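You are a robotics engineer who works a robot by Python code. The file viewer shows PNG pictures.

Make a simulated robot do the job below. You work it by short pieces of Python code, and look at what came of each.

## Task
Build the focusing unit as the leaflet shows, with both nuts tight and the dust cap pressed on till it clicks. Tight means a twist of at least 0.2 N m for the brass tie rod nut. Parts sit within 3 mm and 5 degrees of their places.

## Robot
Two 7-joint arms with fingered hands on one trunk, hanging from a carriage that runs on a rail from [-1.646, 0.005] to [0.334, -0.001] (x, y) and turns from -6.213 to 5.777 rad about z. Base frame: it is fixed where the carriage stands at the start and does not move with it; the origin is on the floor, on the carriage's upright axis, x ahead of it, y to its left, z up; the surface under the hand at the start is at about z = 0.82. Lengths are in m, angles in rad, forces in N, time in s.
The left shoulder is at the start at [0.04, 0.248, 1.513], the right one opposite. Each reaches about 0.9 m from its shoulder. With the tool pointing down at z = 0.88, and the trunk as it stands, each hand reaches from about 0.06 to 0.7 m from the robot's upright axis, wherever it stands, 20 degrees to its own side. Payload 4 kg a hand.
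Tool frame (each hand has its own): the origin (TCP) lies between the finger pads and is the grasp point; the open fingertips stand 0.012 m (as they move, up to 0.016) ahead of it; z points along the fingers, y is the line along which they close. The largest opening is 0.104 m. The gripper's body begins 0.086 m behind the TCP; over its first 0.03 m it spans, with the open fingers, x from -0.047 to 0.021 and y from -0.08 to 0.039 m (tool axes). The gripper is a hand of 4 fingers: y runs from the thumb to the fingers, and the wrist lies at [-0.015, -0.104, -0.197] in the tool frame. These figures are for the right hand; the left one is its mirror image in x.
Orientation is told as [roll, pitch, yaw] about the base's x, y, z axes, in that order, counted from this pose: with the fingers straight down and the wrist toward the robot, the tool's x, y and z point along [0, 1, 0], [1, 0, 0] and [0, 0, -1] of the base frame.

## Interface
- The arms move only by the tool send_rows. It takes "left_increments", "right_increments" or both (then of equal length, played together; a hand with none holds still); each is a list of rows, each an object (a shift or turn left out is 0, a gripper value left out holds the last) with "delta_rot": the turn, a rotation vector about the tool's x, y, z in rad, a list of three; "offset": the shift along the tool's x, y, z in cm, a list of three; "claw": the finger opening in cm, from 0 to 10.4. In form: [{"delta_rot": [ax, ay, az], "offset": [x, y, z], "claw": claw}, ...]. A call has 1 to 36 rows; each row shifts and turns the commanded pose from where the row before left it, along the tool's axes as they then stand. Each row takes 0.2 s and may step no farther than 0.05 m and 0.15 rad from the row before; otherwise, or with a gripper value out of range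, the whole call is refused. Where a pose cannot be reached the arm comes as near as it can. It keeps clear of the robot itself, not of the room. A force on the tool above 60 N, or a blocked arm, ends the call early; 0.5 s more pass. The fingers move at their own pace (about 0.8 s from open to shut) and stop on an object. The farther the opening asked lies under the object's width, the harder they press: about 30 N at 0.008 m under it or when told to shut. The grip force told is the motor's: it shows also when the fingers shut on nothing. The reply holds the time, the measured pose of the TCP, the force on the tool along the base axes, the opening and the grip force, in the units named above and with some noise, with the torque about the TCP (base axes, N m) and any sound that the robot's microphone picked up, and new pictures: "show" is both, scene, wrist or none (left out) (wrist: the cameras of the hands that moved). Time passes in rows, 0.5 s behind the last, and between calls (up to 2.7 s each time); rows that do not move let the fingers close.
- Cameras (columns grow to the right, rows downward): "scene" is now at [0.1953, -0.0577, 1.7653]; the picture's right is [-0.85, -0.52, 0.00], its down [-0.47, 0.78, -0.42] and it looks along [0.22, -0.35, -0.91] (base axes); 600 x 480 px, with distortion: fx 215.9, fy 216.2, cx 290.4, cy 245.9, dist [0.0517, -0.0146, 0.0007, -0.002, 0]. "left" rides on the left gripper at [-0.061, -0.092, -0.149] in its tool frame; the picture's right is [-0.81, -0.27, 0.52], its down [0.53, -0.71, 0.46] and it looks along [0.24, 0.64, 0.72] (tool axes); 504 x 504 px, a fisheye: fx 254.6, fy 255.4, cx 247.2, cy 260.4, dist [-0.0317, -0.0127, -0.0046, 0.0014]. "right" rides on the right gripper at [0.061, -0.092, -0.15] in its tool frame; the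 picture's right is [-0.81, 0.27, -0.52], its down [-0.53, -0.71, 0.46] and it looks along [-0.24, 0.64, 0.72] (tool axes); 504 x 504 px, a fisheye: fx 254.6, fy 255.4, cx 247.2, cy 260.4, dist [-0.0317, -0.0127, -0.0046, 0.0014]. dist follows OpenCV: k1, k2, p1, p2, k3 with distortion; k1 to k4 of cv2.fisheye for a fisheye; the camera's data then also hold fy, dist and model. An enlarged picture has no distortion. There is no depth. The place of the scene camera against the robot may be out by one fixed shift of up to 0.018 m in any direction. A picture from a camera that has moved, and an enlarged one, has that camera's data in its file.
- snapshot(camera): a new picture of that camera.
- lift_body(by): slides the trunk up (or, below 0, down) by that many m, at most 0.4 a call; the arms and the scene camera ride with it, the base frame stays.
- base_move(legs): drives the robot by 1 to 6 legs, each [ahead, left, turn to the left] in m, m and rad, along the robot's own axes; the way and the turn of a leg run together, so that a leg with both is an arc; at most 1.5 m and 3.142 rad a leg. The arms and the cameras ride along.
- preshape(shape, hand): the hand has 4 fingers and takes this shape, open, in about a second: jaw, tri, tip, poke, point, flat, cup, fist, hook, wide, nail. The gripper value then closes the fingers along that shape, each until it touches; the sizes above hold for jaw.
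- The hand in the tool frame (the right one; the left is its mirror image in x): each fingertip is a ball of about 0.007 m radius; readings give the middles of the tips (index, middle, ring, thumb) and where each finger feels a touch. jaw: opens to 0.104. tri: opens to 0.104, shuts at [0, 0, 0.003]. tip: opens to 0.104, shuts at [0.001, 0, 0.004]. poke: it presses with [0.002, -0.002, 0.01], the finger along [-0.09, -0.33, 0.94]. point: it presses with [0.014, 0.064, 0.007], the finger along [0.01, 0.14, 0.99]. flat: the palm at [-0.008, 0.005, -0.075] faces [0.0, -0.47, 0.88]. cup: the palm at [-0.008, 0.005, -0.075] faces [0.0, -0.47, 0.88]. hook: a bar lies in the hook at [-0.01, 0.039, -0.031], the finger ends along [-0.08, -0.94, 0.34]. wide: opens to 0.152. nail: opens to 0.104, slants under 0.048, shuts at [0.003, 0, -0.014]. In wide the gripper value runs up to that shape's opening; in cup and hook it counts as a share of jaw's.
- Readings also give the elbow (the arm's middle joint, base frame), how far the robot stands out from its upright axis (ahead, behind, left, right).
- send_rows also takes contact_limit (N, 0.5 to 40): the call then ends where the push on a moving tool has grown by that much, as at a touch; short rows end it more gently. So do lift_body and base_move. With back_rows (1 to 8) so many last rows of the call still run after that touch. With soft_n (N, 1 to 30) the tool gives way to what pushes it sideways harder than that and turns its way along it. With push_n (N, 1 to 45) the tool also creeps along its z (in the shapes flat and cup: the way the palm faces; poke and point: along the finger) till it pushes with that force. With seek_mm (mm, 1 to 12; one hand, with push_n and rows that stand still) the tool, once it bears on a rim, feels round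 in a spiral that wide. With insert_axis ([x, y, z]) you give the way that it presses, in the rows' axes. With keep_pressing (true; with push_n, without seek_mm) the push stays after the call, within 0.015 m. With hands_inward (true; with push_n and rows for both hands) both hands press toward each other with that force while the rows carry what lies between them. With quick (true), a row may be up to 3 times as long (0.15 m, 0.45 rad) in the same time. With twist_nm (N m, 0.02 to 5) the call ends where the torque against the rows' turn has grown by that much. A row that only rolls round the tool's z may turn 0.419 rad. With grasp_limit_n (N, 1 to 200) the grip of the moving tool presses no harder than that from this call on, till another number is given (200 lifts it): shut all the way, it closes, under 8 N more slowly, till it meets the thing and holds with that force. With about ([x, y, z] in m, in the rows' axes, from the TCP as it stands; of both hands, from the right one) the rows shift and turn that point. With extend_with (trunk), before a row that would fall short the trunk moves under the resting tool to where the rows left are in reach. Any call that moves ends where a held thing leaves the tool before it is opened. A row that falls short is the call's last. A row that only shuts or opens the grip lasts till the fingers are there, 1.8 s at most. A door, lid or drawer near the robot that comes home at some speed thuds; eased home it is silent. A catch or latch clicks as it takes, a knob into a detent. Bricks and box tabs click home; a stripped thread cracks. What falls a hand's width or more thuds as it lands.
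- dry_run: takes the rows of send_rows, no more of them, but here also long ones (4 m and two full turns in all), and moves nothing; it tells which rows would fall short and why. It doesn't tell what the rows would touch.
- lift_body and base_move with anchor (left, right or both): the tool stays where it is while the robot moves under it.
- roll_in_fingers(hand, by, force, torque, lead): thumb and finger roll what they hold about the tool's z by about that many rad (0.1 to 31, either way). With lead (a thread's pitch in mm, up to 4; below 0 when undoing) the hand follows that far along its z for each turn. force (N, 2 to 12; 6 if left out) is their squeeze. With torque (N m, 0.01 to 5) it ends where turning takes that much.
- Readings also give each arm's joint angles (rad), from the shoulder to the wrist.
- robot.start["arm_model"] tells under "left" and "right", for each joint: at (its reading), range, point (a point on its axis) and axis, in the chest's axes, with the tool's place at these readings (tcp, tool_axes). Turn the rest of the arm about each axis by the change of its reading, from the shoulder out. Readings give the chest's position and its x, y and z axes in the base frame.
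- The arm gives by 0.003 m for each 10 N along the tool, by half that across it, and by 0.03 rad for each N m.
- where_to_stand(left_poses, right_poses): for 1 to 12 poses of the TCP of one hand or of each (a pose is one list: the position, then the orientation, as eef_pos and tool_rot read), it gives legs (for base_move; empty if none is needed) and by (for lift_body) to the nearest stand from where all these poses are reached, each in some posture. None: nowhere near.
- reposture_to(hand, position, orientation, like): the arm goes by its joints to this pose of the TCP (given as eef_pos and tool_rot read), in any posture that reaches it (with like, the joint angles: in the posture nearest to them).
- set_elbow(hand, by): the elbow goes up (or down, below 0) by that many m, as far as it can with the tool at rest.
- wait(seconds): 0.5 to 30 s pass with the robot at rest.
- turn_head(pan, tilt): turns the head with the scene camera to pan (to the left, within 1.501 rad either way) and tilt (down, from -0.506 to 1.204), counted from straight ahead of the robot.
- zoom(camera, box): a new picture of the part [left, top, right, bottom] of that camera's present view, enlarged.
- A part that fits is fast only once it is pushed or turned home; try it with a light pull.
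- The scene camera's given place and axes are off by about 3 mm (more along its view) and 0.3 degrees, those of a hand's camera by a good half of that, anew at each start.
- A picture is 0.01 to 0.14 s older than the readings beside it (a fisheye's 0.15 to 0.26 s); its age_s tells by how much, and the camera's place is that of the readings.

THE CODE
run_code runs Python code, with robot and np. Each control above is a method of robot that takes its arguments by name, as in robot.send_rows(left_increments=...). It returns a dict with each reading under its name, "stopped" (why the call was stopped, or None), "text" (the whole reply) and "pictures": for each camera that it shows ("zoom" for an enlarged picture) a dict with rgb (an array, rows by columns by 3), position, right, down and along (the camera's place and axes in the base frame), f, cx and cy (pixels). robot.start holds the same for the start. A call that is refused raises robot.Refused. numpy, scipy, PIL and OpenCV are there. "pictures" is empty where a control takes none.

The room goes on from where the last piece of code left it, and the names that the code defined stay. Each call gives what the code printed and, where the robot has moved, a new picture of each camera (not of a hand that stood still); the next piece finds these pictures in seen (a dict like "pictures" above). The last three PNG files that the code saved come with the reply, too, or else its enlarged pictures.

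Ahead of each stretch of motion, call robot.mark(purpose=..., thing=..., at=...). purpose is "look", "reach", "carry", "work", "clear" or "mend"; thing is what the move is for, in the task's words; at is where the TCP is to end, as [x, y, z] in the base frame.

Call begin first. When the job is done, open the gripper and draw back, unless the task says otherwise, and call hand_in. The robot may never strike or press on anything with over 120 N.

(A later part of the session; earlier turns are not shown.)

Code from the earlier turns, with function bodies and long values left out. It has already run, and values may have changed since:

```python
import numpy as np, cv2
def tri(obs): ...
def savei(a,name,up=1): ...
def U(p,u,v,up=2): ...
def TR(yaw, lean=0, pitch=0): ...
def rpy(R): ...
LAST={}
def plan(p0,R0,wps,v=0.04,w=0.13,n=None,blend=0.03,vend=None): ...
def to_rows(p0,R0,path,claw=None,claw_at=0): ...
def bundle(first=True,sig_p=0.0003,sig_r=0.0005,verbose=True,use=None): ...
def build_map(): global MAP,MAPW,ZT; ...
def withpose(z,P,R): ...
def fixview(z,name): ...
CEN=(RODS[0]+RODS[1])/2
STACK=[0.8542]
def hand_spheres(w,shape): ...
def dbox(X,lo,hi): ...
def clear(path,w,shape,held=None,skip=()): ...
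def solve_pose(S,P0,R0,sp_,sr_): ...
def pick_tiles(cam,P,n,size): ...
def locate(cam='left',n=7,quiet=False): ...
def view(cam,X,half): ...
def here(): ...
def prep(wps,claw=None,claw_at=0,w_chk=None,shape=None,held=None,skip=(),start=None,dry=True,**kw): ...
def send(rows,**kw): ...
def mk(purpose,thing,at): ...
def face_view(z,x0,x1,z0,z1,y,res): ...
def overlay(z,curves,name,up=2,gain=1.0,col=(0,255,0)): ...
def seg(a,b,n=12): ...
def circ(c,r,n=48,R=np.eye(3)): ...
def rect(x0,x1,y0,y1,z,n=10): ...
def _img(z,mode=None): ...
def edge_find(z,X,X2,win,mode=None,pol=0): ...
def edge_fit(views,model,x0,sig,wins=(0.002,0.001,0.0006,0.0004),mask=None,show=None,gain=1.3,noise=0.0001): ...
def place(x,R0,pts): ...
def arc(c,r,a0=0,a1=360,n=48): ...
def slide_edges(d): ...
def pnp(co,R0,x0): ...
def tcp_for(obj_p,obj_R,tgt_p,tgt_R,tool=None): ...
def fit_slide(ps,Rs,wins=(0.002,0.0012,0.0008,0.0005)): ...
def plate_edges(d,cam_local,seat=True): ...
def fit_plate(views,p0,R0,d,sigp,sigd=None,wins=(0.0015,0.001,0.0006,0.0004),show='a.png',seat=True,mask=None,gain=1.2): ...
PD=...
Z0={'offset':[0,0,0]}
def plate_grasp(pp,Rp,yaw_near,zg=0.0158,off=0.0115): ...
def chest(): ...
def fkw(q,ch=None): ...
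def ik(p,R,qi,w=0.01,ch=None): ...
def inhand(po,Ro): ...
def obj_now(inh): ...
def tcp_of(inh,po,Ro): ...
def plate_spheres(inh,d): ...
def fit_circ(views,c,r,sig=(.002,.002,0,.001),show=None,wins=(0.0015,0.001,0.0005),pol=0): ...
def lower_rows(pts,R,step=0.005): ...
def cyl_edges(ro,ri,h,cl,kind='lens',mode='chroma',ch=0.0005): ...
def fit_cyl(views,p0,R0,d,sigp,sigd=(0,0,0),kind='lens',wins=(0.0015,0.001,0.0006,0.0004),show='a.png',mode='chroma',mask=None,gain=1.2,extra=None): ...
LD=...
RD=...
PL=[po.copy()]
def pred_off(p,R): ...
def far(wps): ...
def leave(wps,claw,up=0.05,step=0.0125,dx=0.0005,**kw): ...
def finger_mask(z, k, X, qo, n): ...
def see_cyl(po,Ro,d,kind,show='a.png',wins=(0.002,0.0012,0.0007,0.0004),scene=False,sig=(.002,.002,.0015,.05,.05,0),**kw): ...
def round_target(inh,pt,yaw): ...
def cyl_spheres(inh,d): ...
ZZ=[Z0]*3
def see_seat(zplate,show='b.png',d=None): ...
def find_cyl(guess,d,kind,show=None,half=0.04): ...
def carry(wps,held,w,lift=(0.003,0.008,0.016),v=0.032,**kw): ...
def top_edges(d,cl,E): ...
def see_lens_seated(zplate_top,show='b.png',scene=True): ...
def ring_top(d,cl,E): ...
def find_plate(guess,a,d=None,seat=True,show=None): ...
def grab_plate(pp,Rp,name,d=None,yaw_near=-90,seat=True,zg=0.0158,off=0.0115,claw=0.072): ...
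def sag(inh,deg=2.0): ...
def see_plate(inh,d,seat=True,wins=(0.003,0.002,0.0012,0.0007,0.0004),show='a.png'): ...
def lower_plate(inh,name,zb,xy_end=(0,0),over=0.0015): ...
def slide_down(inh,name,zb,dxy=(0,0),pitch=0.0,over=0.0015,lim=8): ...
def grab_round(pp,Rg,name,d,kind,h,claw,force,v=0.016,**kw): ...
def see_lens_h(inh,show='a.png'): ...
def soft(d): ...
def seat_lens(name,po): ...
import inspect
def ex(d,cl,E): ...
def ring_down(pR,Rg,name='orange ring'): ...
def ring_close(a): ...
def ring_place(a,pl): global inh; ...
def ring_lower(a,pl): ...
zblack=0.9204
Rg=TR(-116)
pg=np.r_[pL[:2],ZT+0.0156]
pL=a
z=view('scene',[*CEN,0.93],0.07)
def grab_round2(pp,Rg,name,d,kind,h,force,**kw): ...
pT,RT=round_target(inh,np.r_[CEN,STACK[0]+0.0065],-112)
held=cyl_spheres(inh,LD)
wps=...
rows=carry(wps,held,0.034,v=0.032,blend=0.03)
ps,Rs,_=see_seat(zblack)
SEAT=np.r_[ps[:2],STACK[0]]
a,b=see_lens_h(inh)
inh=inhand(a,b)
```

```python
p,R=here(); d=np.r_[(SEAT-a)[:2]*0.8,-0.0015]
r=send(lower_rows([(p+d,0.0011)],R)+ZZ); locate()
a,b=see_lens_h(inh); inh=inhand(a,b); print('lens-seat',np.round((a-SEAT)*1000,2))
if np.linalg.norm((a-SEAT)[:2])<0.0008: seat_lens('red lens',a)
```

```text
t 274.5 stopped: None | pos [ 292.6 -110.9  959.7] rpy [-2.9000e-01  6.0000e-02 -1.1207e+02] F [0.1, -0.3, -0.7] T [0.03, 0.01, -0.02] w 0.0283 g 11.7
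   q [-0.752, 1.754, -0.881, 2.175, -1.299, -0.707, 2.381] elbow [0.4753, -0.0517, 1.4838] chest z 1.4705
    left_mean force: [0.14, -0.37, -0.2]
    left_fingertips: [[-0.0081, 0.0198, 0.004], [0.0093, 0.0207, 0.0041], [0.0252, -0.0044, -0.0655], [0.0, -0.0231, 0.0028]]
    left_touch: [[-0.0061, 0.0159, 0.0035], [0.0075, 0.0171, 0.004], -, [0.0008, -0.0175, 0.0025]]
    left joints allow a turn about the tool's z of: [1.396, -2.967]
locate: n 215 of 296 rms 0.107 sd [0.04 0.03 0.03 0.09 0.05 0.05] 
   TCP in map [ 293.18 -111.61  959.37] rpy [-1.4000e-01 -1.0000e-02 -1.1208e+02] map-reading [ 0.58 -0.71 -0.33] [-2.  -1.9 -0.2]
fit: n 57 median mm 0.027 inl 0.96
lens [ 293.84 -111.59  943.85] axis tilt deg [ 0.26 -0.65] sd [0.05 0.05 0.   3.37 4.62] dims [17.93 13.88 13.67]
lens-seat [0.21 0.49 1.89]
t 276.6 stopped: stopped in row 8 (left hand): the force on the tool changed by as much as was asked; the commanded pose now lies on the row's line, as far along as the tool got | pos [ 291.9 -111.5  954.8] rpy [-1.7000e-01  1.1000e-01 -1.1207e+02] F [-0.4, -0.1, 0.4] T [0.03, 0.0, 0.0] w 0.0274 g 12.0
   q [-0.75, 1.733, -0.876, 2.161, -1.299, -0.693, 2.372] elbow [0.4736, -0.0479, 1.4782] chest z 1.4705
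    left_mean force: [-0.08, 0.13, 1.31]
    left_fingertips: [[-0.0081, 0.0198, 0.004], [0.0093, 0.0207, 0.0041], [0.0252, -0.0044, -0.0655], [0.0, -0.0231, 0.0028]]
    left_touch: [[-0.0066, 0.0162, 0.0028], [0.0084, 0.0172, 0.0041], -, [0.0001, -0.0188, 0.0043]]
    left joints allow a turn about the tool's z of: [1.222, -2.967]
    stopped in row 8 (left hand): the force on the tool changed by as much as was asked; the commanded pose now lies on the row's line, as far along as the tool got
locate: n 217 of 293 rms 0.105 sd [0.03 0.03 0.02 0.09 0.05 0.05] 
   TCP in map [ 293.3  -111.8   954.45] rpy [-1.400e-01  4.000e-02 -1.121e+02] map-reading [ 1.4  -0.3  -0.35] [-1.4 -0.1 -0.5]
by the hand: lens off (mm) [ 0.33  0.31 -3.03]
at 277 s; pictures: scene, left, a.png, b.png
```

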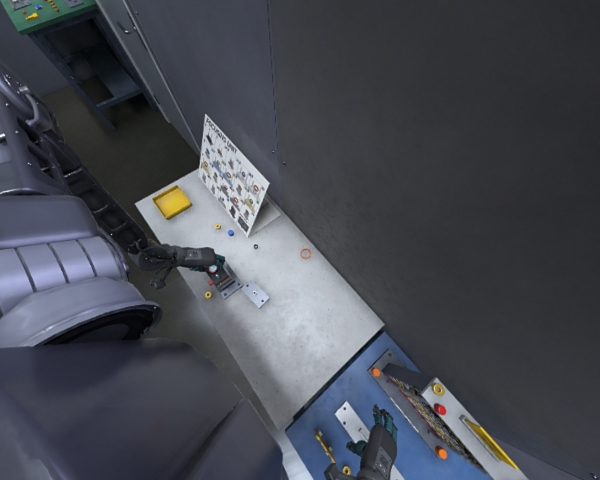

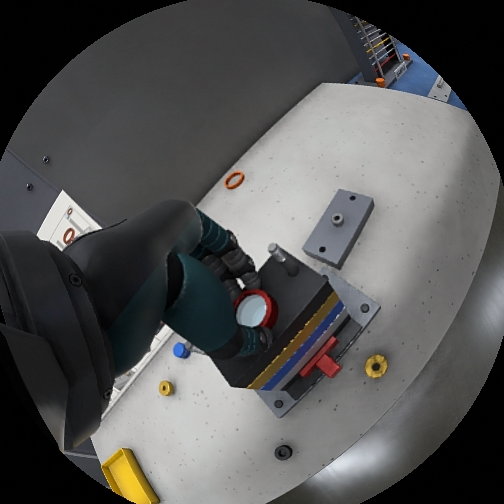

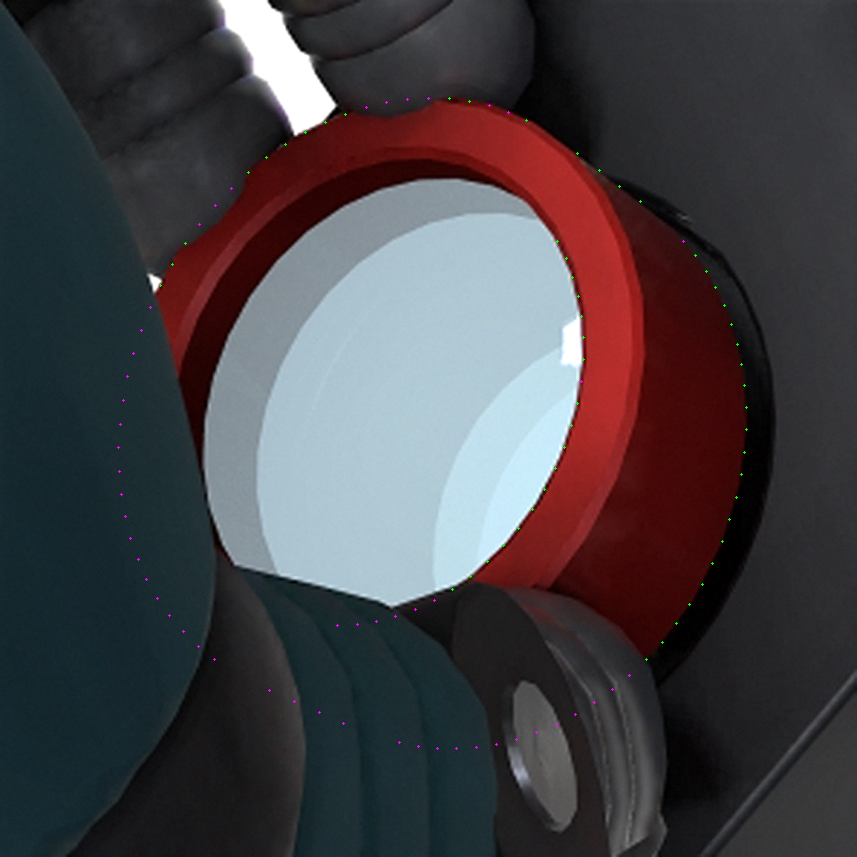

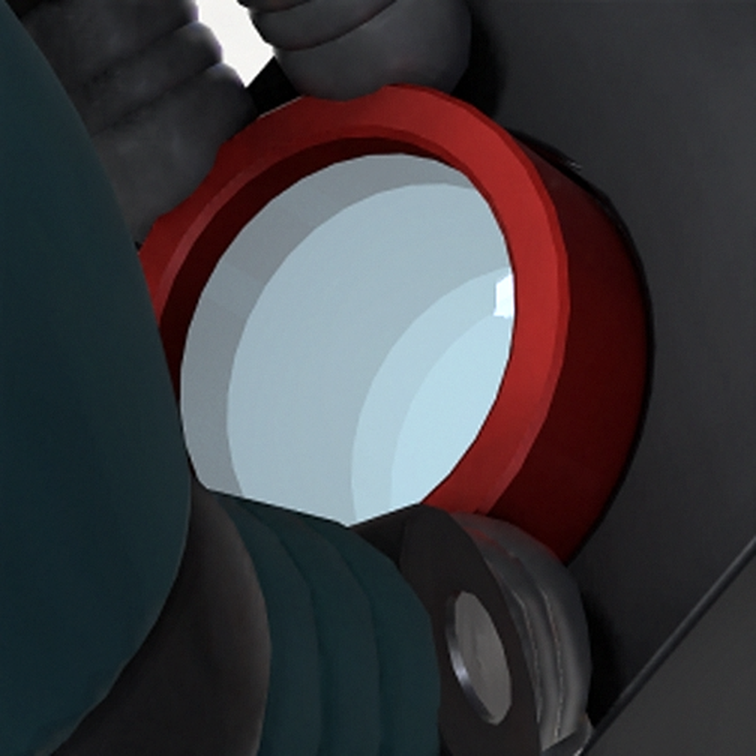

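```python
pR=find_cyl((0.1543,-0.443),RD,'ring')
zs=view('scene',pR+[0,-0.02,0],0.09); zl=view('left',pR+[0,-0.02,0.0],0.09)
cur=[seg([0.05,y,ZT],[0.26,y,ZT],n=22) for y in (-0.47,-0.48,-0.49,-0.50,-0.51)]
overlay(zs,cur,'a.png',up=2,gain=1.5); overlay(zl,cur,'b.png',up=2,gain=1.5)
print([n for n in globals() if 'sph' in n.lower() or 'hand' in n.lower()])
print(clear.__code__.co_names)
```

```text
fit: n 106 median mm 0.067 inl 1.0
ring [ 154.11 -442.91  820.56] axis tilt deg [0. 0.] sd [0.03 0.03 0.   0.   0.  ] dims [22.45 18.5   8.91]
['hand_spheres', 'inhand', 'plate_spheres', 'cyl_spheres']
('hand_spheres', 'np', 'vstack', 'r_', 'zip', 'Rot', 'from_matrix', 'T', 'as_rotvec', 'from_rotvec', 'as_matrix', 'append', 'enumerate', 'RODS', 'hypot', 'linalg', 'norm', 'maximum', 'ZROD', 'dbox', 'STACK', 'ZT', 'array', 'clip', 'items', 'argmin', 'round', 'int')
at 277 s; pictures: a.png, b.png
```

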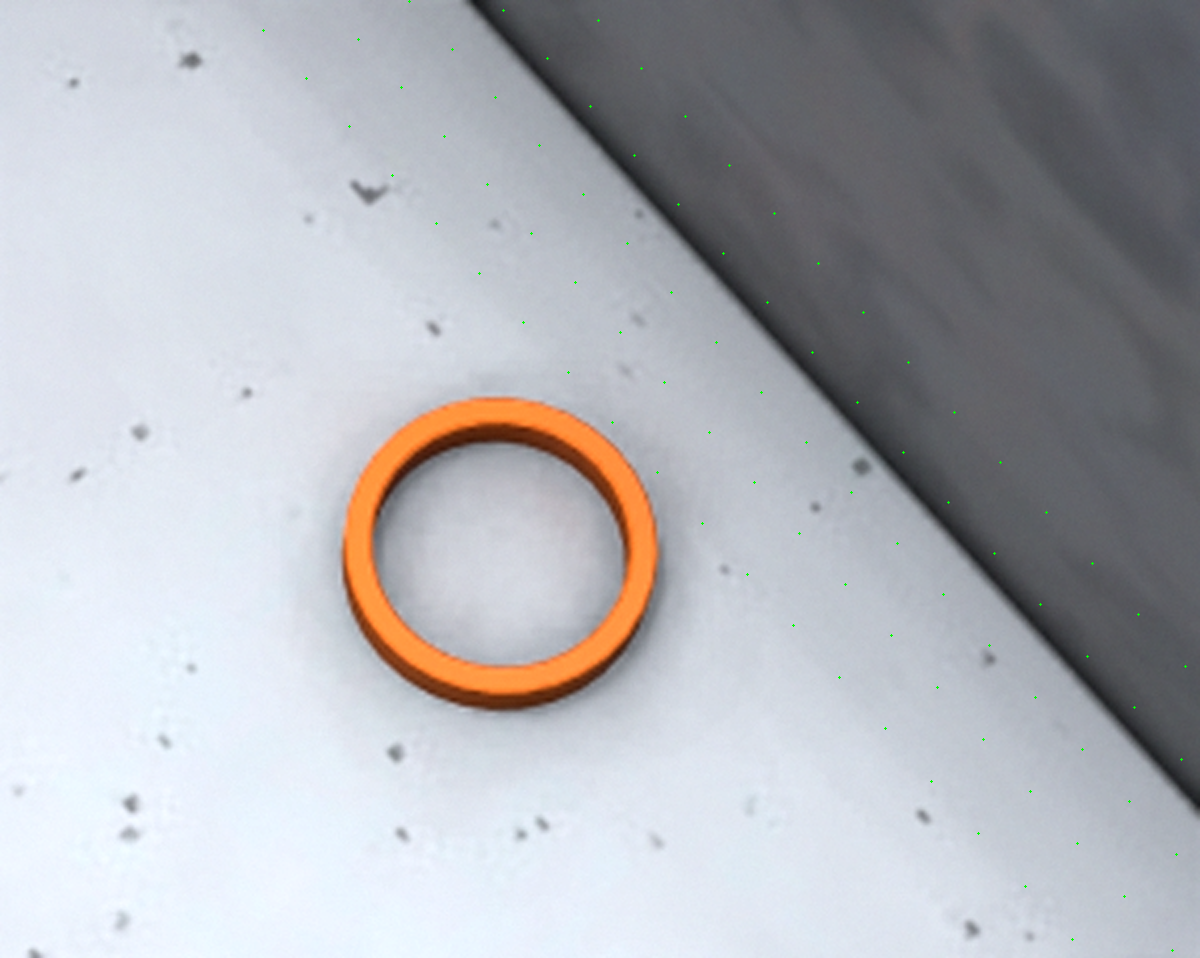

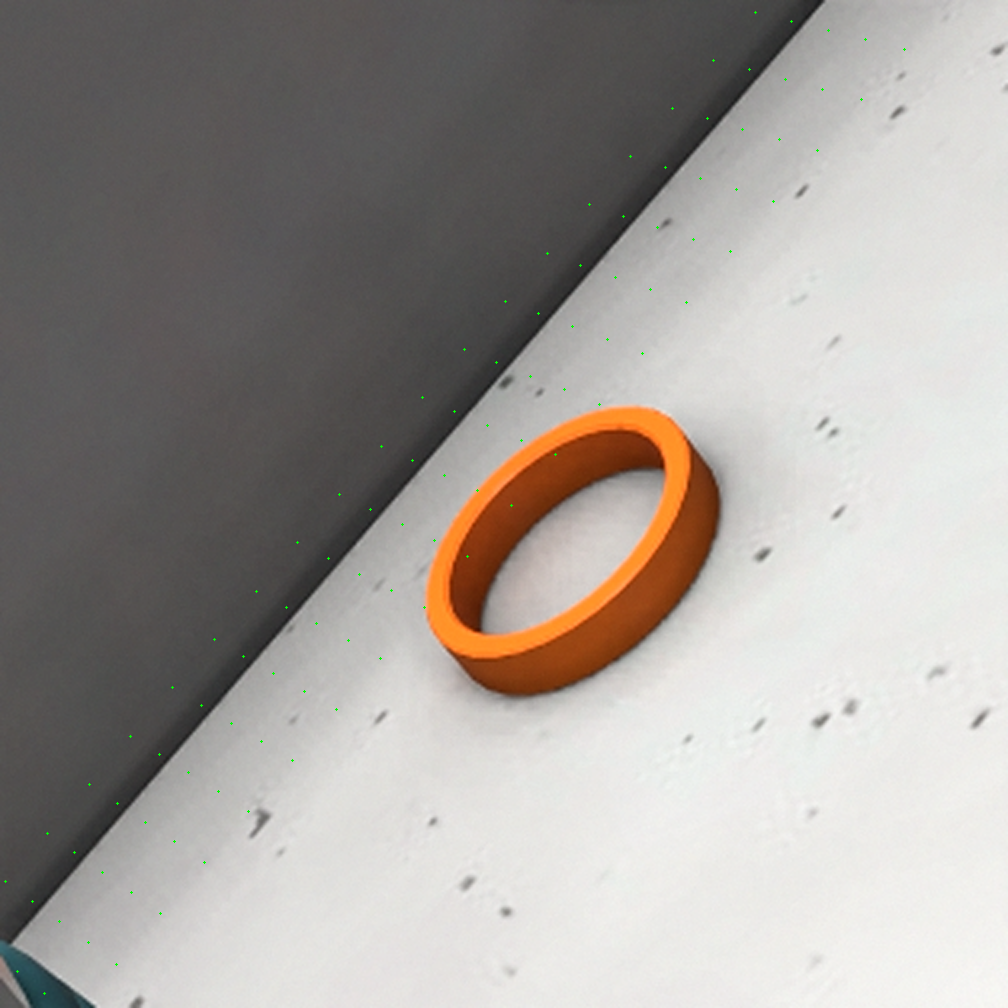

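```python
S=robot.snapshot(camera='scene')['pictures']['scene']; L=robot.snapshot(camera='left')['pictures']['left']
X,=[tri([(S,284,163),(L,46,160)])]; print(X)
Xc=X[0] if isinstance(X,tuple) else X
zs=view('scene',Xc,0.12); zl=view('left',Xc,0.12)
savei(np.clip(np.asarray(zs['rgb'])*2.0,0,255),'a.png',2); savei(np.clip(np.asarray(zl['rgb'])*2.0,0,255),'b.png',2)
```

```text
(array([ 0.36576969, -0.50155967,  1.15046566]), [0.00449591625484527, 0.004495916254845175])
at 277 s; pictures: a.png, b.png
```

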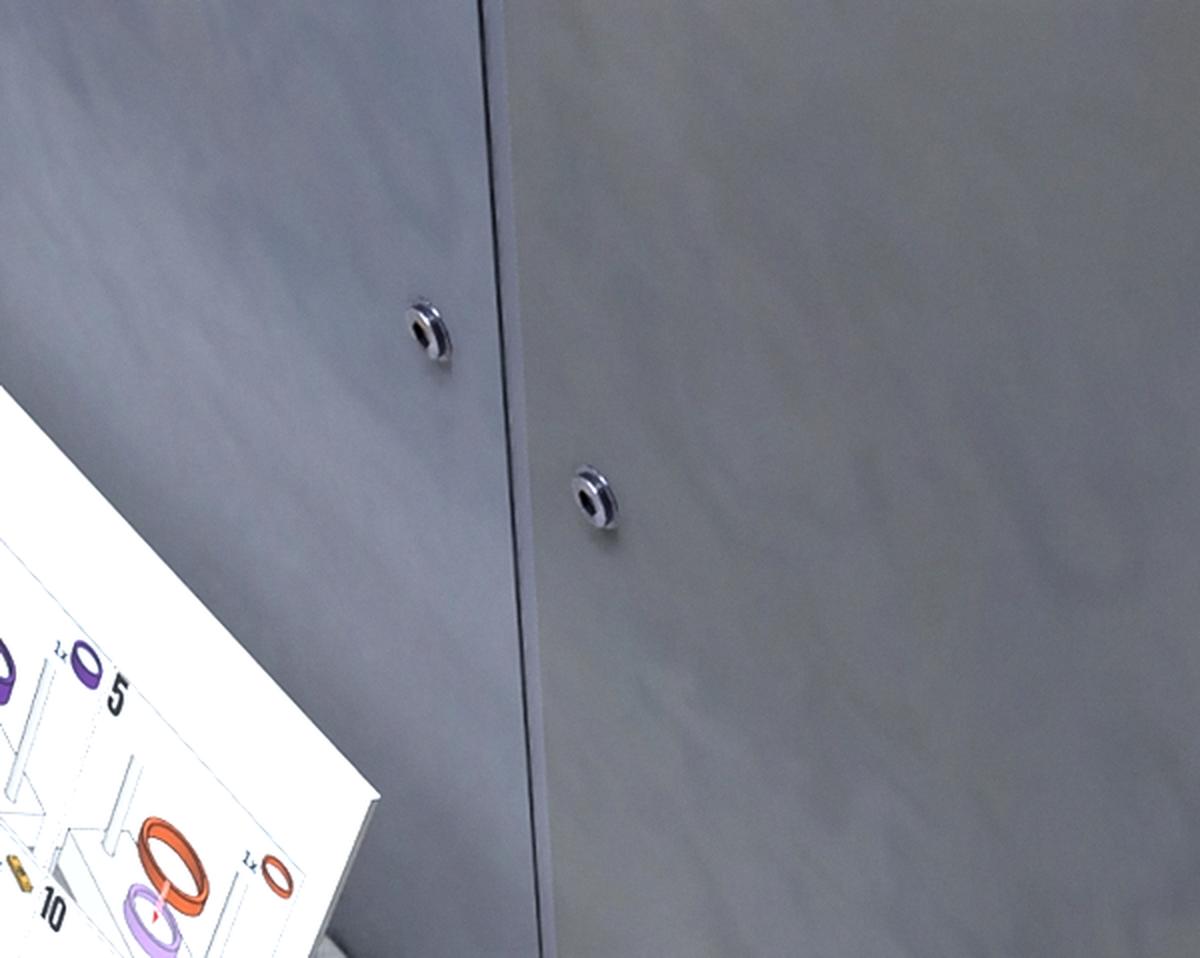

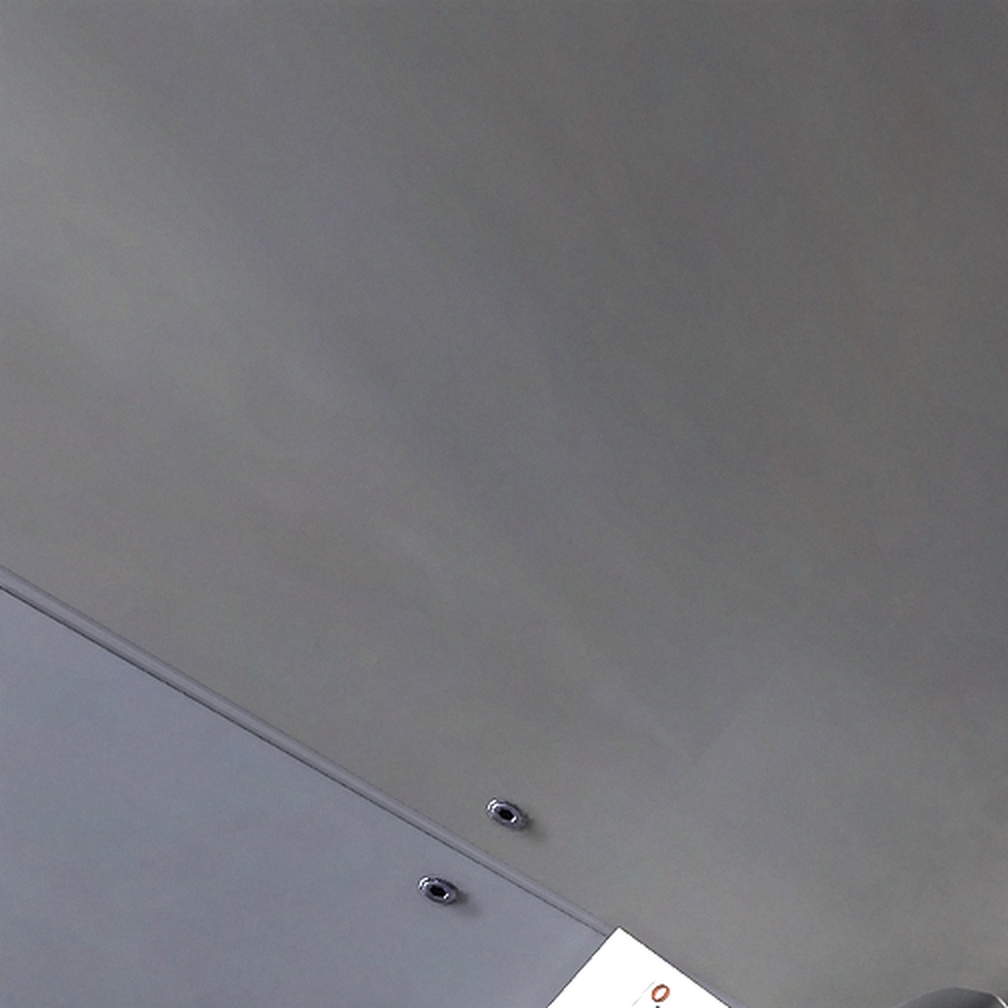

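```python
print(tri([U(zs,587,501),U(zl,506,814)])); print(tri([U(zs,420,335),U(zl,438,890)]))
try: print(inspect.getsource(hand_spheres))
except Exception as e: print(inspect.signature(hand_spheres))
C,Rr=hand_spheres(0.054,'tri')
for i,(c,r_) in enumerate(zip(C,Rr)): print(i,np.round(c*1000,0),round(r_*1000,1),end=' | ')
print()
for yaw in range(-180,1,10):
    R=TR(yaw); W=pR+[0,0,0.012]+C@R.T; k=np.argmin(W[:,1]-Rr); print(yaw,round((W[k,1]-Rr[k])*1000,1),k,end=' | ')
```

```text
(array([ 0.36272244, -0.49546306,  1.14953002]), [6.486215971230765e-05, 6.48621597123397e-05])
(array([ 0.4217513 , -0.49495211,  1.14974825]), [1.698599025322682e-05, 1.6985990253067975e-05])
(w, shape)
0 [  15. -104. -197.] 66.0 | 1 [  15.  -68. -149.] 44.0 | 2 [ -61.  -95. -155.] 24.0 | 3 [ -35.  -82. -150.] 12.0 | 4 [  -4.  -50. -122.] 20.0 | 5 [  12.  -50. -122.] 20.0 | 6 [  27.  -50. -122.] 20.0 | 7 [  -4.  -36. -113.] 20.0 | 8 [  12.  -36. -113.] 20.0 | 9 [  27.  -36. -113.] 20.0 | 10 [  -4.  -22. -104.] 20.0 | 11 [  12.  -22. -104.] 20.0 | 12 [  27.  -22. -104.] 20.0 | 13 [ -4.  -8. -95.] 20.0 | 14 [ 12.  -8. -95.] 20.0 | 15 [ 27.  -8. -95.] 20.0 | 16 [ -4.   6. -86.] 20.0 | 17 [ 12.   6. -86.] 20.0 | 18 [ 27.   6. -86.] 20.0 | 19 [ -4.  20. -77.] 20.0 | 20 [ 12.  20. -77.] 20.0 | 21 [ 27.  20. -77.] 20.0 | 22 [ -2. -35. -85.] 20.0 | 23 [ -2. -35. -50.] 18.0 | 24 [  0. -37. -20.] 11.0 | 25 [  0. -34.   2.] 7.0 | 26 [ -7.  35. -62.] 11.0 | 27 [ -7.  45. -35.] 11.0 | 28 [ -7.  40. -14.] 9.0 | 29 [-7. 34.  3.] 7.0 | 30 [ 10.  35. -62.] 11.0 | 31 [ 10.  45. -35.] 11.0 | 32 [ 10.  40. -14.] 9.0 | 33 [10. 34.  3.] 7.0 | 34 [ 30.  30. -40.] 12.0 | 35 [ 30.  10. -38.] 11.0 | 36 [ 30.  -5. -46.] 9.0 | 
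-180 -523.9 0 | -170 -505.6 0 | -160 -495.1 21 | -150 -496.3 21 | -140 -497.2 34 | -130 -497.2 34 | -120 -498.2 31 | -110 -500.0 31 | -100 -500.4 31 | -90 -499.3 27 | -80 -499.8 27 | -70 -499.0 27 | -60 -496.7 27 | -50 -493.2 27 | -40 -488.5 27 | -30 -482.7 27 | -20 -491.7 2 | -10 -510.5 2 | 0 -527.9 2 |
at 277 s; pictures: none, as the robot has not moved
```

```python
def wall_gap(path,w,shape):
    C,Rr=hand_spheres(w,shape); return round(min(((p+C@R.T)[:,1]-Rr).min() for p,R in path)*1000+498.5,1)
Rg=TR(-35,0.3,-0.3); pg=np.r_[pR[:2],ZT+0.0116]
wps=[(np.array([-0.004,-0.012,0.055]),None),(np.r_[0.25,-0.24,0.995],TR(-80)),(pg+[0.008,0.035,0.075],Rg),(pg+[0,0.004,0.022],Rg)]
rows=leave(wps,0.056,up=0.035,dx=0,blend=0.03)
print(robot.dry_run(left_increments=rows+[{'offset':[0,0,2.5]}])['text'][:400])
p,R=here(); path=plan(p+[0,0,0.035],R,[(p+a[0] if a[1] is None else a[0],R if a[1] is None else a[1]) for a in wps],blend=0.03); print('wall gap',wall_gap(path+[(pg,Rg)],0.056,'tri'))
q=np.array(LAST['left_joint angles'])
for p_,R_ in path[::3]+[(pg,Rg)]:
    q,e=ik(p_,R_,q); print(np.round(p_,3),np.round(q,2),np.round(fkw(q)[2][3],3),round(e,4))
```

```text
rows 20 {'rodA': (np.float64(12.5), 0.0, 36), 'rodB': (np.float64(27.2), 0.0, 29), 'stack': (np.float64(2.7), 0.0, 29), 'wall': (np.float64(16.8), 18.0, 27), 'table': (np.float64(23.1), 18.0, 29)} every row is in reach
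every row is in reach
left fingertips at the last pose, as now bent (base frame): [[0.164, -0.455, 0.824], [0.175, -0.442, 0.824], [0.163, -0.414, 0.893], [0.134, -0.424, 0.825]]
wall gap 12.4
[ 0.289 -0.124  1.004] [-0.71  1.92 -0.94  2.31 -1.25 -0.78  2.42] [ 0.468 -0.085  1.526] 0.0
[ 0.262 -0.205  0.999] [-0.65  1.74 -0.7   2.38 -0.59 -0.82  2.1 ] [ 0.476 -0.053  1.484] 0.0001
[ 0.227 -0.284  0.972] [-0.31  1.23 -0.72  2.27 -0.17 -1.11  1.69] [0.449 0.003 1.341] 0.0001
[ 0.185 -0.364  0.93 ] [-0.04  0.75 -0.77  1.97 -0.17 -1.42  1.67] [ 0.357 -0.03   1.218] 0.0
[ 0.156 -0.432  0.866] [ 0.15  0.44 -0.8   1.53 -0.24 -1.41  1.76] [ 0.273 -0.088  1.174] 0.0
[ 0.154 -0.443  0.832] [ 0.19  0.38 -0.82  1.36 -0.26 -1.32  1.78] [ 0.255 -0.102  1.17 ] 0.0
at 277 s; pictures: scene
```

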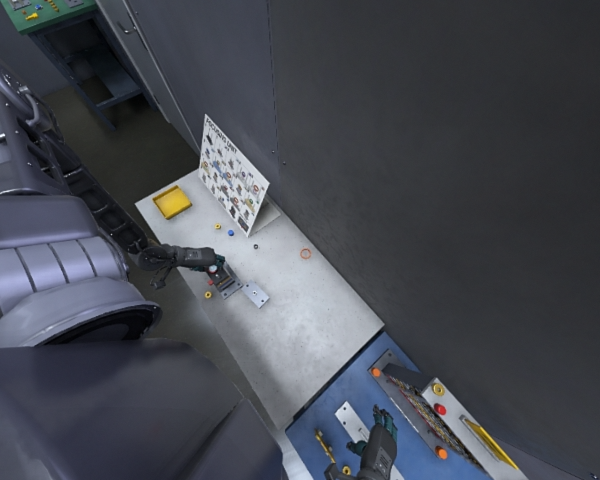

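```python
mk('clear','red lens',[0.289,-0.124,1.009]); r=send(rows[:6])
mk('reach','orange ring',pg); r=send(rows[6:]+[Z0,Z0]); locate()
a,b=see_cyl(pR,np.eye(3),RD,'ring',sig=(.002,.002,0,0,0,0)); pR=a; print(np.round((here()[0]-np.r_[pR[:2],pg[2]])*1000,1))
z=view('scene',pR+[0,0,0.05],0.12); savei(np.clip(np.asarray(z['rgb'])*1.5,0,255),'b.png',1.5)
```

```text
t 279.2 stopped: None | pos [ 287.3 -122.5 1003.4] rpy [-1.1000e-01  1.1000e-01 -1.1121e+02] F [-0.5, 1.2, 0.4] T [0.02, 0.02, 0.05] w 0.0565 g 0.1
   q [-0.712, 1.923, -0.937, 2.313, -1.25, -0.782, 2.419] elbow [0.4666, -0.0826, 1.5237] chest z 1.4705
    left_fingertips: [[-0.0088, 0.0355, 0.0043], [0.0091, 0.0346, 0.0039], [0.0253, -0.0073, -0.0549], [0.0, -0.0366, 0.0036]]
    left joints allow a turn about the tool's z of: [1.92, -2.618]
t 282.5 stopped: None | pos [ 153.  -437.8  855.5] rpy [  0.4   -0.46 -35.07] F [0.9, -0.1, -0.6] T [0.01, 0.01, -0.02] w 0.0565 g 0.1
   q [0.096, 0.349, -0.689, 1.47, -0.332, -1.36, 1.679] elbow [0.2476, -0.0798, 1.1612] chest z 1.4701
    left_mean force: [0.18, -0.44, 0.15]
    left_fingertips: [[-0.0088, 0.0355, 0.0043], [0.0091, 0.0346, 0.0039], [0.0253, -0.0073, -0.0549], [0.0, -0.0366, 0.0036]]
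    left joints allow a turn about the tool's z of: [1.745, -2.094]
locate: n 41 of 52 rms 0.049 sd [0.1  0.08 0.11 0.38 0.52 0.18] 
   TCP in map [ 155.07 -436.43  855.08] rpy [  0.35  -0.37 -35.05] map-reading [ 2.07  1.37 -0.42] [0.1 1.7 0.3]
fit: n 121 median mm 0.031 inl 1.0
ring [ 154.29 -443.02  820.56] axis tilt deg [0. 0.] sd [0.02 0.02 0.   0.   0.  ] dims [22.45 18.5   8.91]
[ 0.8  6.6 22.9]
at 283 s; pictures: scene, left, a.png, b.png
```

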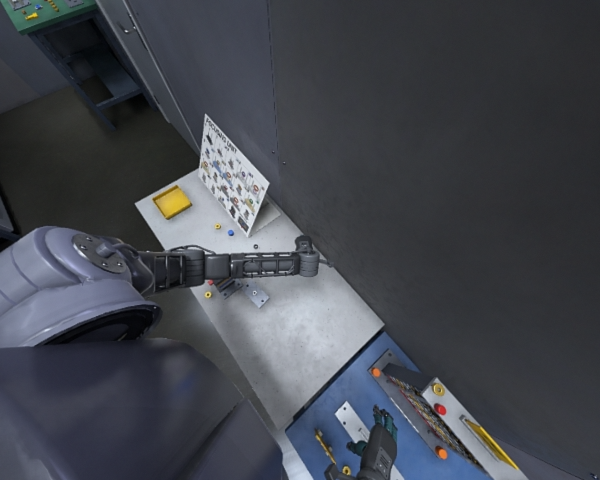

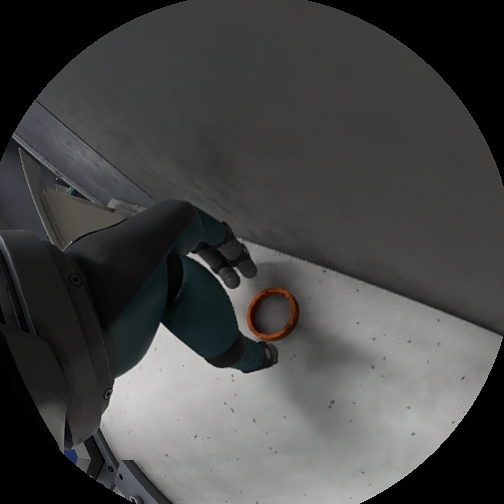

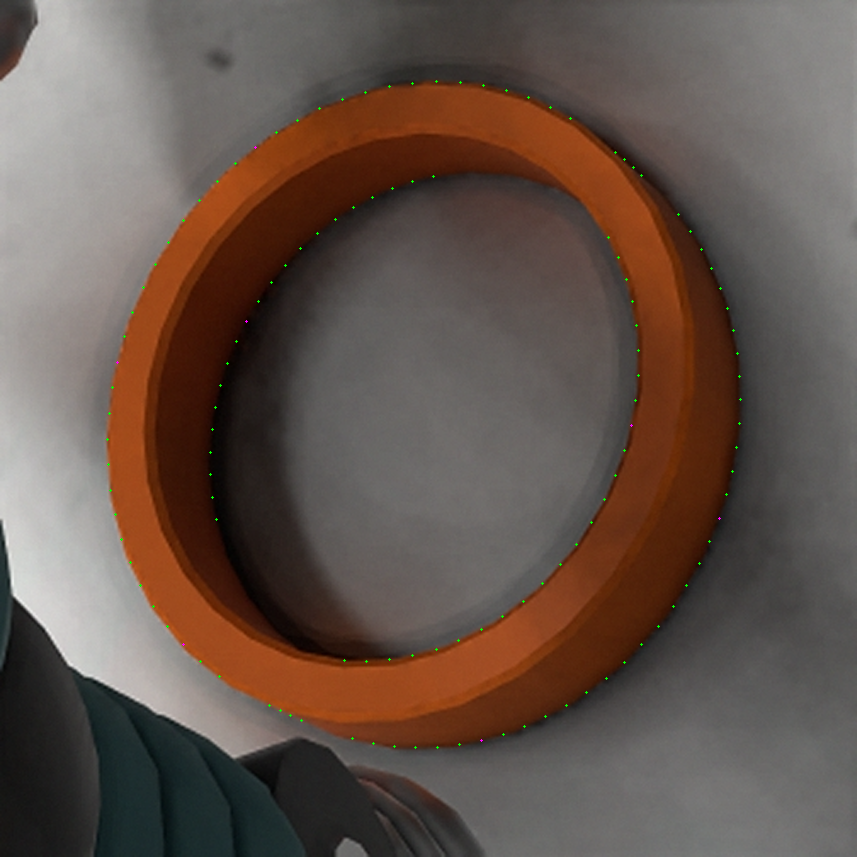

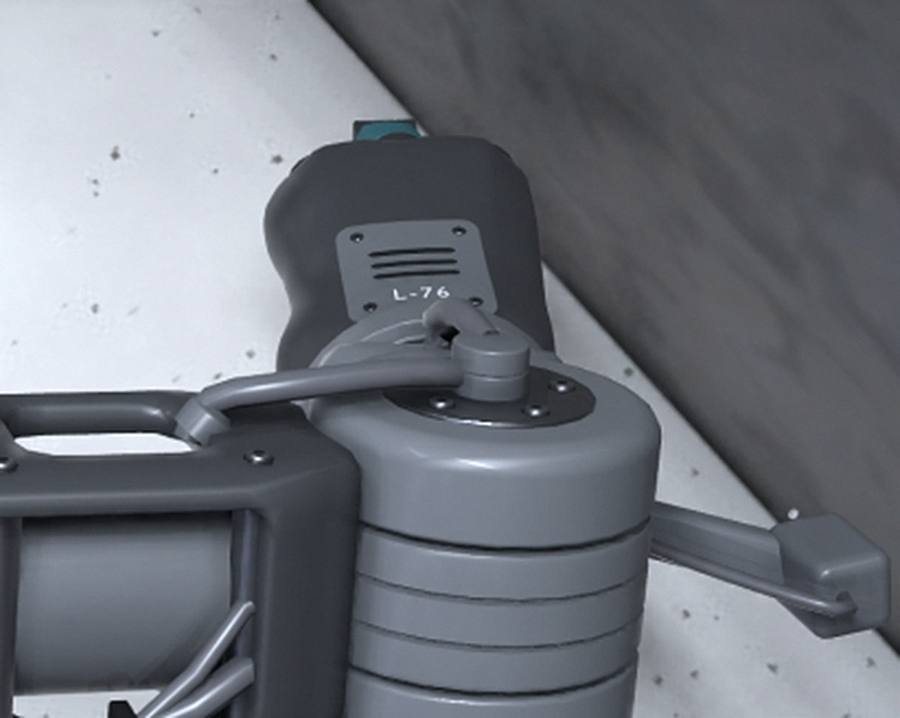

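```python
Rg=TR(-35,0.2,-0.1)
a=ring_down(pR,Rg)
```

```text
t 284.7 stopped: stopped in row 9 (left hand): the force on the tool changed by as much as was asked; the commanded pose now lies on the row's line, as far along as the tool got | pos [ 151.7 -443.9  832. ] rpy [ -0.06   0.11 -35.12] F [-0.4, 0.0, 0.7] T [-0.03, 0.02, 0.0] w 0.0565 g 0.0
   q [0.117, 0.316, -0.691, 1.37, -0.34, -1.293, 1.698] elbow [0.2369, -0.0831, 1.1594] chest z 1.47
    left_fingertips: [[-0.0088, 0.0355, 0.0043], [0.0091, 0.0346, 0.0039], [0.0253, -0.0073, -0.0549], [0.0, -0.0366, 0.0036]]
    left_touch: [-, [0.0128, 0.0337, 0.0124], -, -]
    left joints allow a turn about the tool's z of: [1.571, -1.92]
    stopped in row 9 (left hand): the force on the tool changed by as much as was asked; the commanded pose now lies on the row's line, as far along as the tool got
locate: n 22 of 28 rms 0.041 sd [0.14 0.27 0.13 1.47 0.81 0.35] 
   TCP in map [ 153.6  -441.95  833.23] rpy [ -0.06   0.05 -35.07] map-reading [1.9  1.95 1.23] [-0.8 -0.9  0.9]
tcp-pg [-0.36  0.83  2.67]
fit: n 93 median mm 0.028 inl 1.0
ring [ 154.24 -443.    820.68] axis tilt deg [0. 0.] sd [0.08 0.03 0.12 0.   0.  ] dims [22.45 18.5   8.91]
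at 285 s; pictures: scene, left, a.png
```

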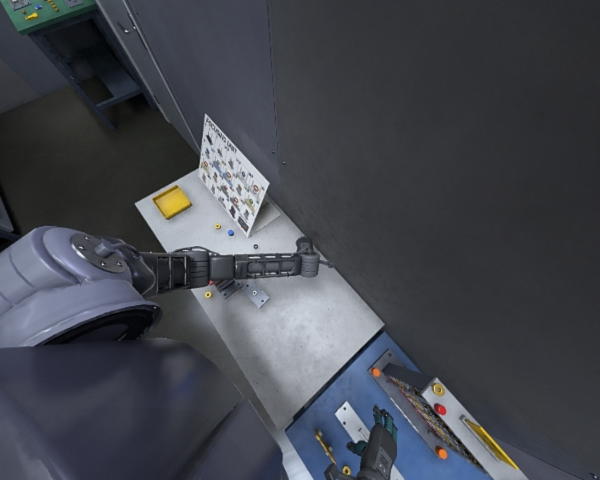

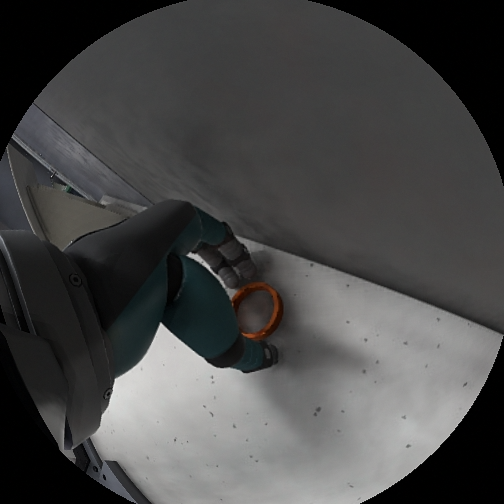

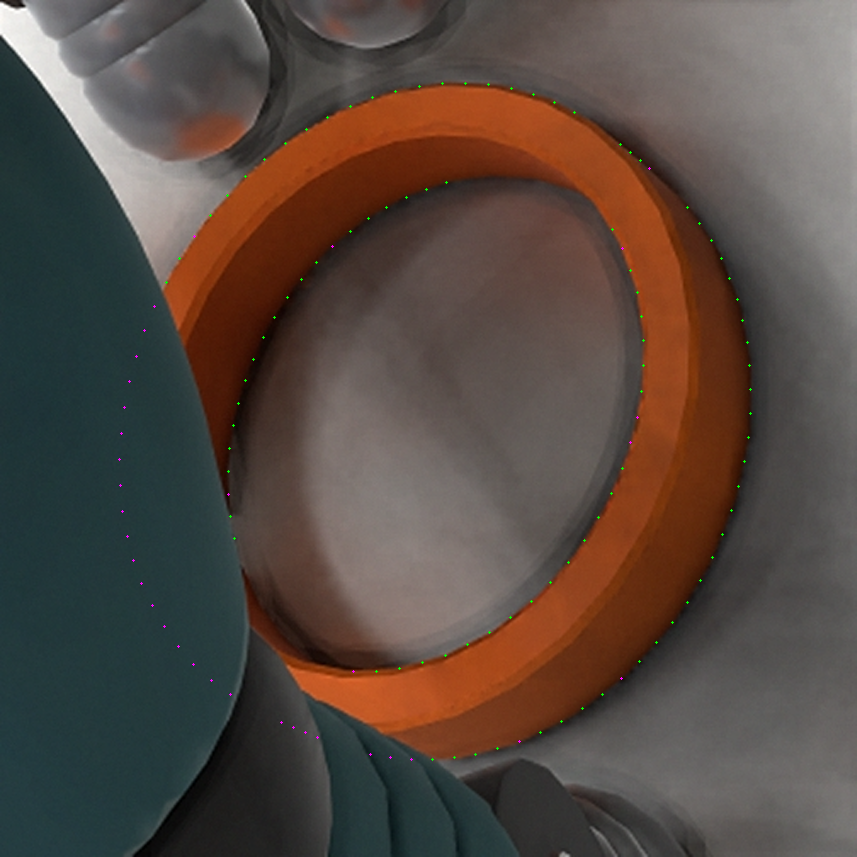

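```python
p,R=here()
rows=[{'delta_rot':[-0.005,0.003,0]},Z0,Z0,Z0,{'claw':0.0},Z0,Z0,Z0,Z0]
mk('reach','orange ring',p+[0,0,-0.0005]); r=send(rows,push_n=5,grasp_limit_n=6); locate()
a,b=see_cyl(a,np.eye(3),RD,'ring',wins=(0.003,0.002,0.0012,0.0007,0.0004),sig=(.002,.002,.0002,.02,.02,0)); inh=inhand(a,b); print('in hand',np.round(inh[0]*1000,2))
```

```text
t 287.0 stopped: None | pos [ 150.7 -443.3  832.4] rpy [  0.29  -0.06 -35.12] F [-0.6, 1.7, 4.9] T [0.08, 0.14, 0.03] w 0.0382 g 5.8
   q [0.12, 0.311, -0.693, 1.365, -0.346, -1.297, 1.696] elbow [0.2354, -0.0849, 1.1593] chest z 1.4701
    left_mean force: [-0.49, 0.89, 5.26]
    left_fingertips: [[-0.008, 0.0216, 0.0039], [0.0087, 0.022, 0.0034], [0.0248, -0.0074, -0.0573], [0.0, -0.0329, 0.0028]]
    left_touch: [[-0.0081, 0.0178, 0.0036], [0.0069, 0.0174, 0.0037], -, [-0.0026, -0.0323, 0.008]]
    left joints allow a turn about the tool's z of: [1.571, -1.92]
locate: n 22 of 28 rms 0.044 sd [0.14 0.26 0.13 1.45 0.8  0.35] 
   TCP in map [ 153.33 -442.31  832.87] rpy [  0.28  -0.22 -35.11] map-reading [2.63 0.99 0.47] [-1.7 -2.3  0.3]
fit: n 32 median mm 0.092 inl 0.88
ring [ 164.37 -443.94  808.69] axis tilt deg [-22.53  15.71] sd [ 0.43  0.08  0.54 10.93  9.87] dims [22.45 18.5   8.91]
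in hand [ 4.9   9.87 24.25]
at 287 s; pictures: scene, left, a.png
```

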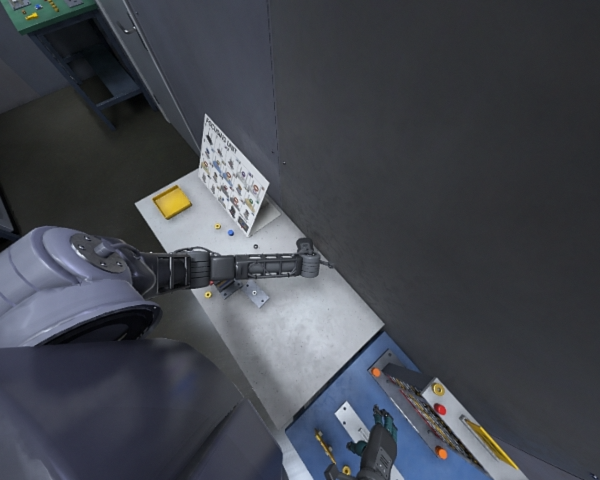

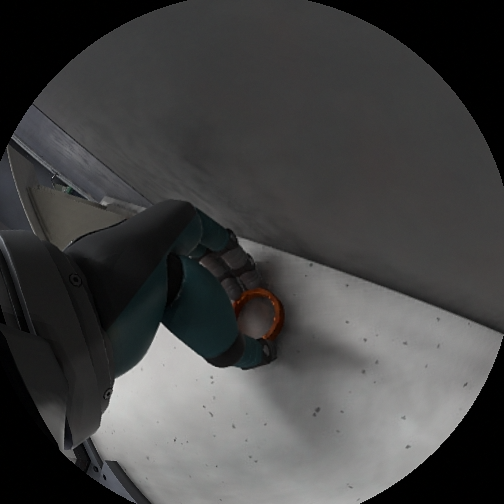

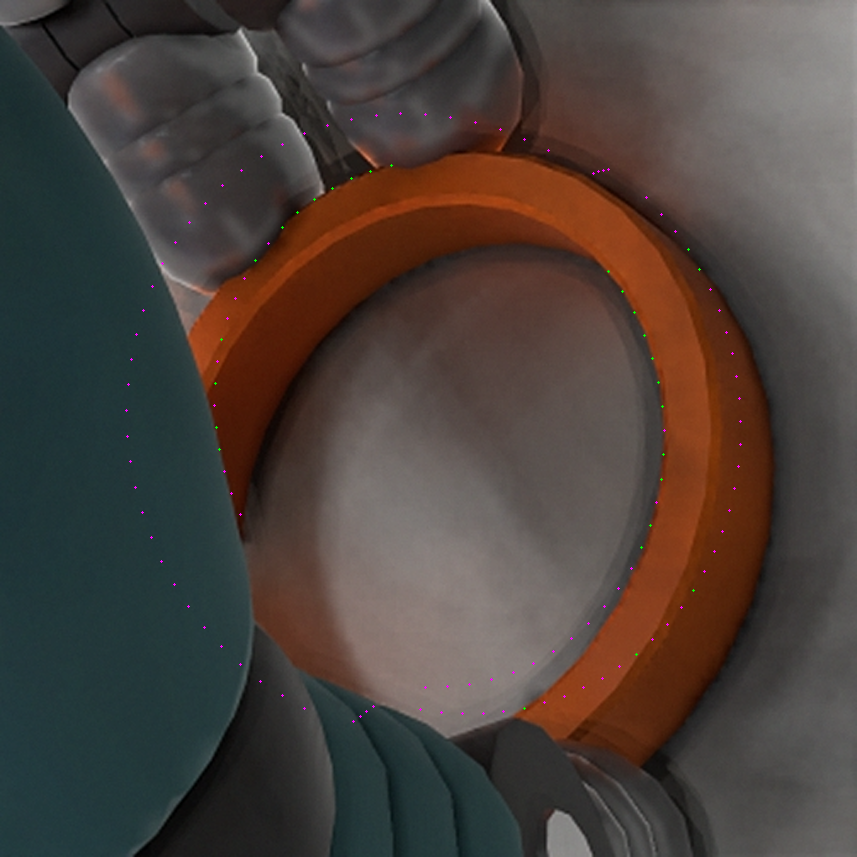

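```python
p,R=here(); g=p+R@[0,-0.005,0]; g[2]=ZT
a,b=see_cyl(g,np.eye(3),RD,'ring',wins=(0.002,0.0012,0.0007,0.0004),sig=(.002,.002,.0002,.02,.02,0)); inh=inhand(a,b); print('in hand',np.round(inh[0]*1000,2))
rows=to_rows(p,R,[(p+[0,dy,h],R) for dy,h in ((0,0.002),(0,0.005),(0.002,0.011),(0.008,0.021))])
mk('carry','orange ring',[*SEAT[:2],STACK[0]+0.013]); r=send(rows+[Z0,Z0]); locate()
a,b=obj_now(inh); a,b=see_cyl(a,b,RD,'ring',wins=(0.003,0.002,0.0012,0.0007,0.0004),sig=(.002,.002,.0015,.05,.05,0)); inh=inhand(a,b); print('in hand',np.round(inh[0]*1000,2))
```

```text
fit: n 74 median mm 0.029 inl 0.99
ring [ 149.87 -439.21  820.91] axis tilt deg [-0.    0.29] sd [0.24 0.06 0.35 4.55 2.95] dims [22.45 18.5   8.91]
in hand [ 0.49 -4.66 11.95]
t 288.4 stopped: None | pos [ 151.5 -434.3  850.8] rpy [  0.29  -0.06 -35.12] F [0.0, -0.3, 0.1] T [-0.03, 0.0, 0.03] w 0.0358 g 6.0
   q [0.084, 0.342, -0.679, 1.471, -0.337, -1.353, 1.674] elbow [0.2441, -0.0733, 1.1617] chest z 1.4701
    left_mean force: [-0.21, 0.66, -0.08]
    left_fingertips: [[-0.0089, 0.0208, 0.0044], [0.0087, 0.0226, 0.004], [0.0248, -0.0047, -0.0659], [-0.0003, -0.0317, 0.0026]]
    left_touch: [[-0.0079, 0.0157, 0.0047], [0.0067, 0.0166, 0.004], -, [-0.0003, -0.0271, 0.0033]]
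    left joints allow a turn about the tool's z of: [1.745, -2.094]
locate: n 39 of 46 rms 0.047 sd [0.1  0.09 0.11 0.44 0.54 0.17] 
   TCP in map [ 154.39 -432.73  852.48] rpy [  0.26  -0.08 -35.14] map-reading [2.89 1.57 1.68] [-0.6 -0.1 -0.3]
fit: n 72 median mm 0.035 inl 0.97
ring [ 151.49 -429.76  840.06] axis tilt deg [-0.63 -1.76] sd [0.25 0.05 0.38 4.24 3.1 ] dims [22.45 18.5   8.91]
in hand [ 0.7  -4.09 12.41]
at 288 s; pictures: scene, left, a.png
```

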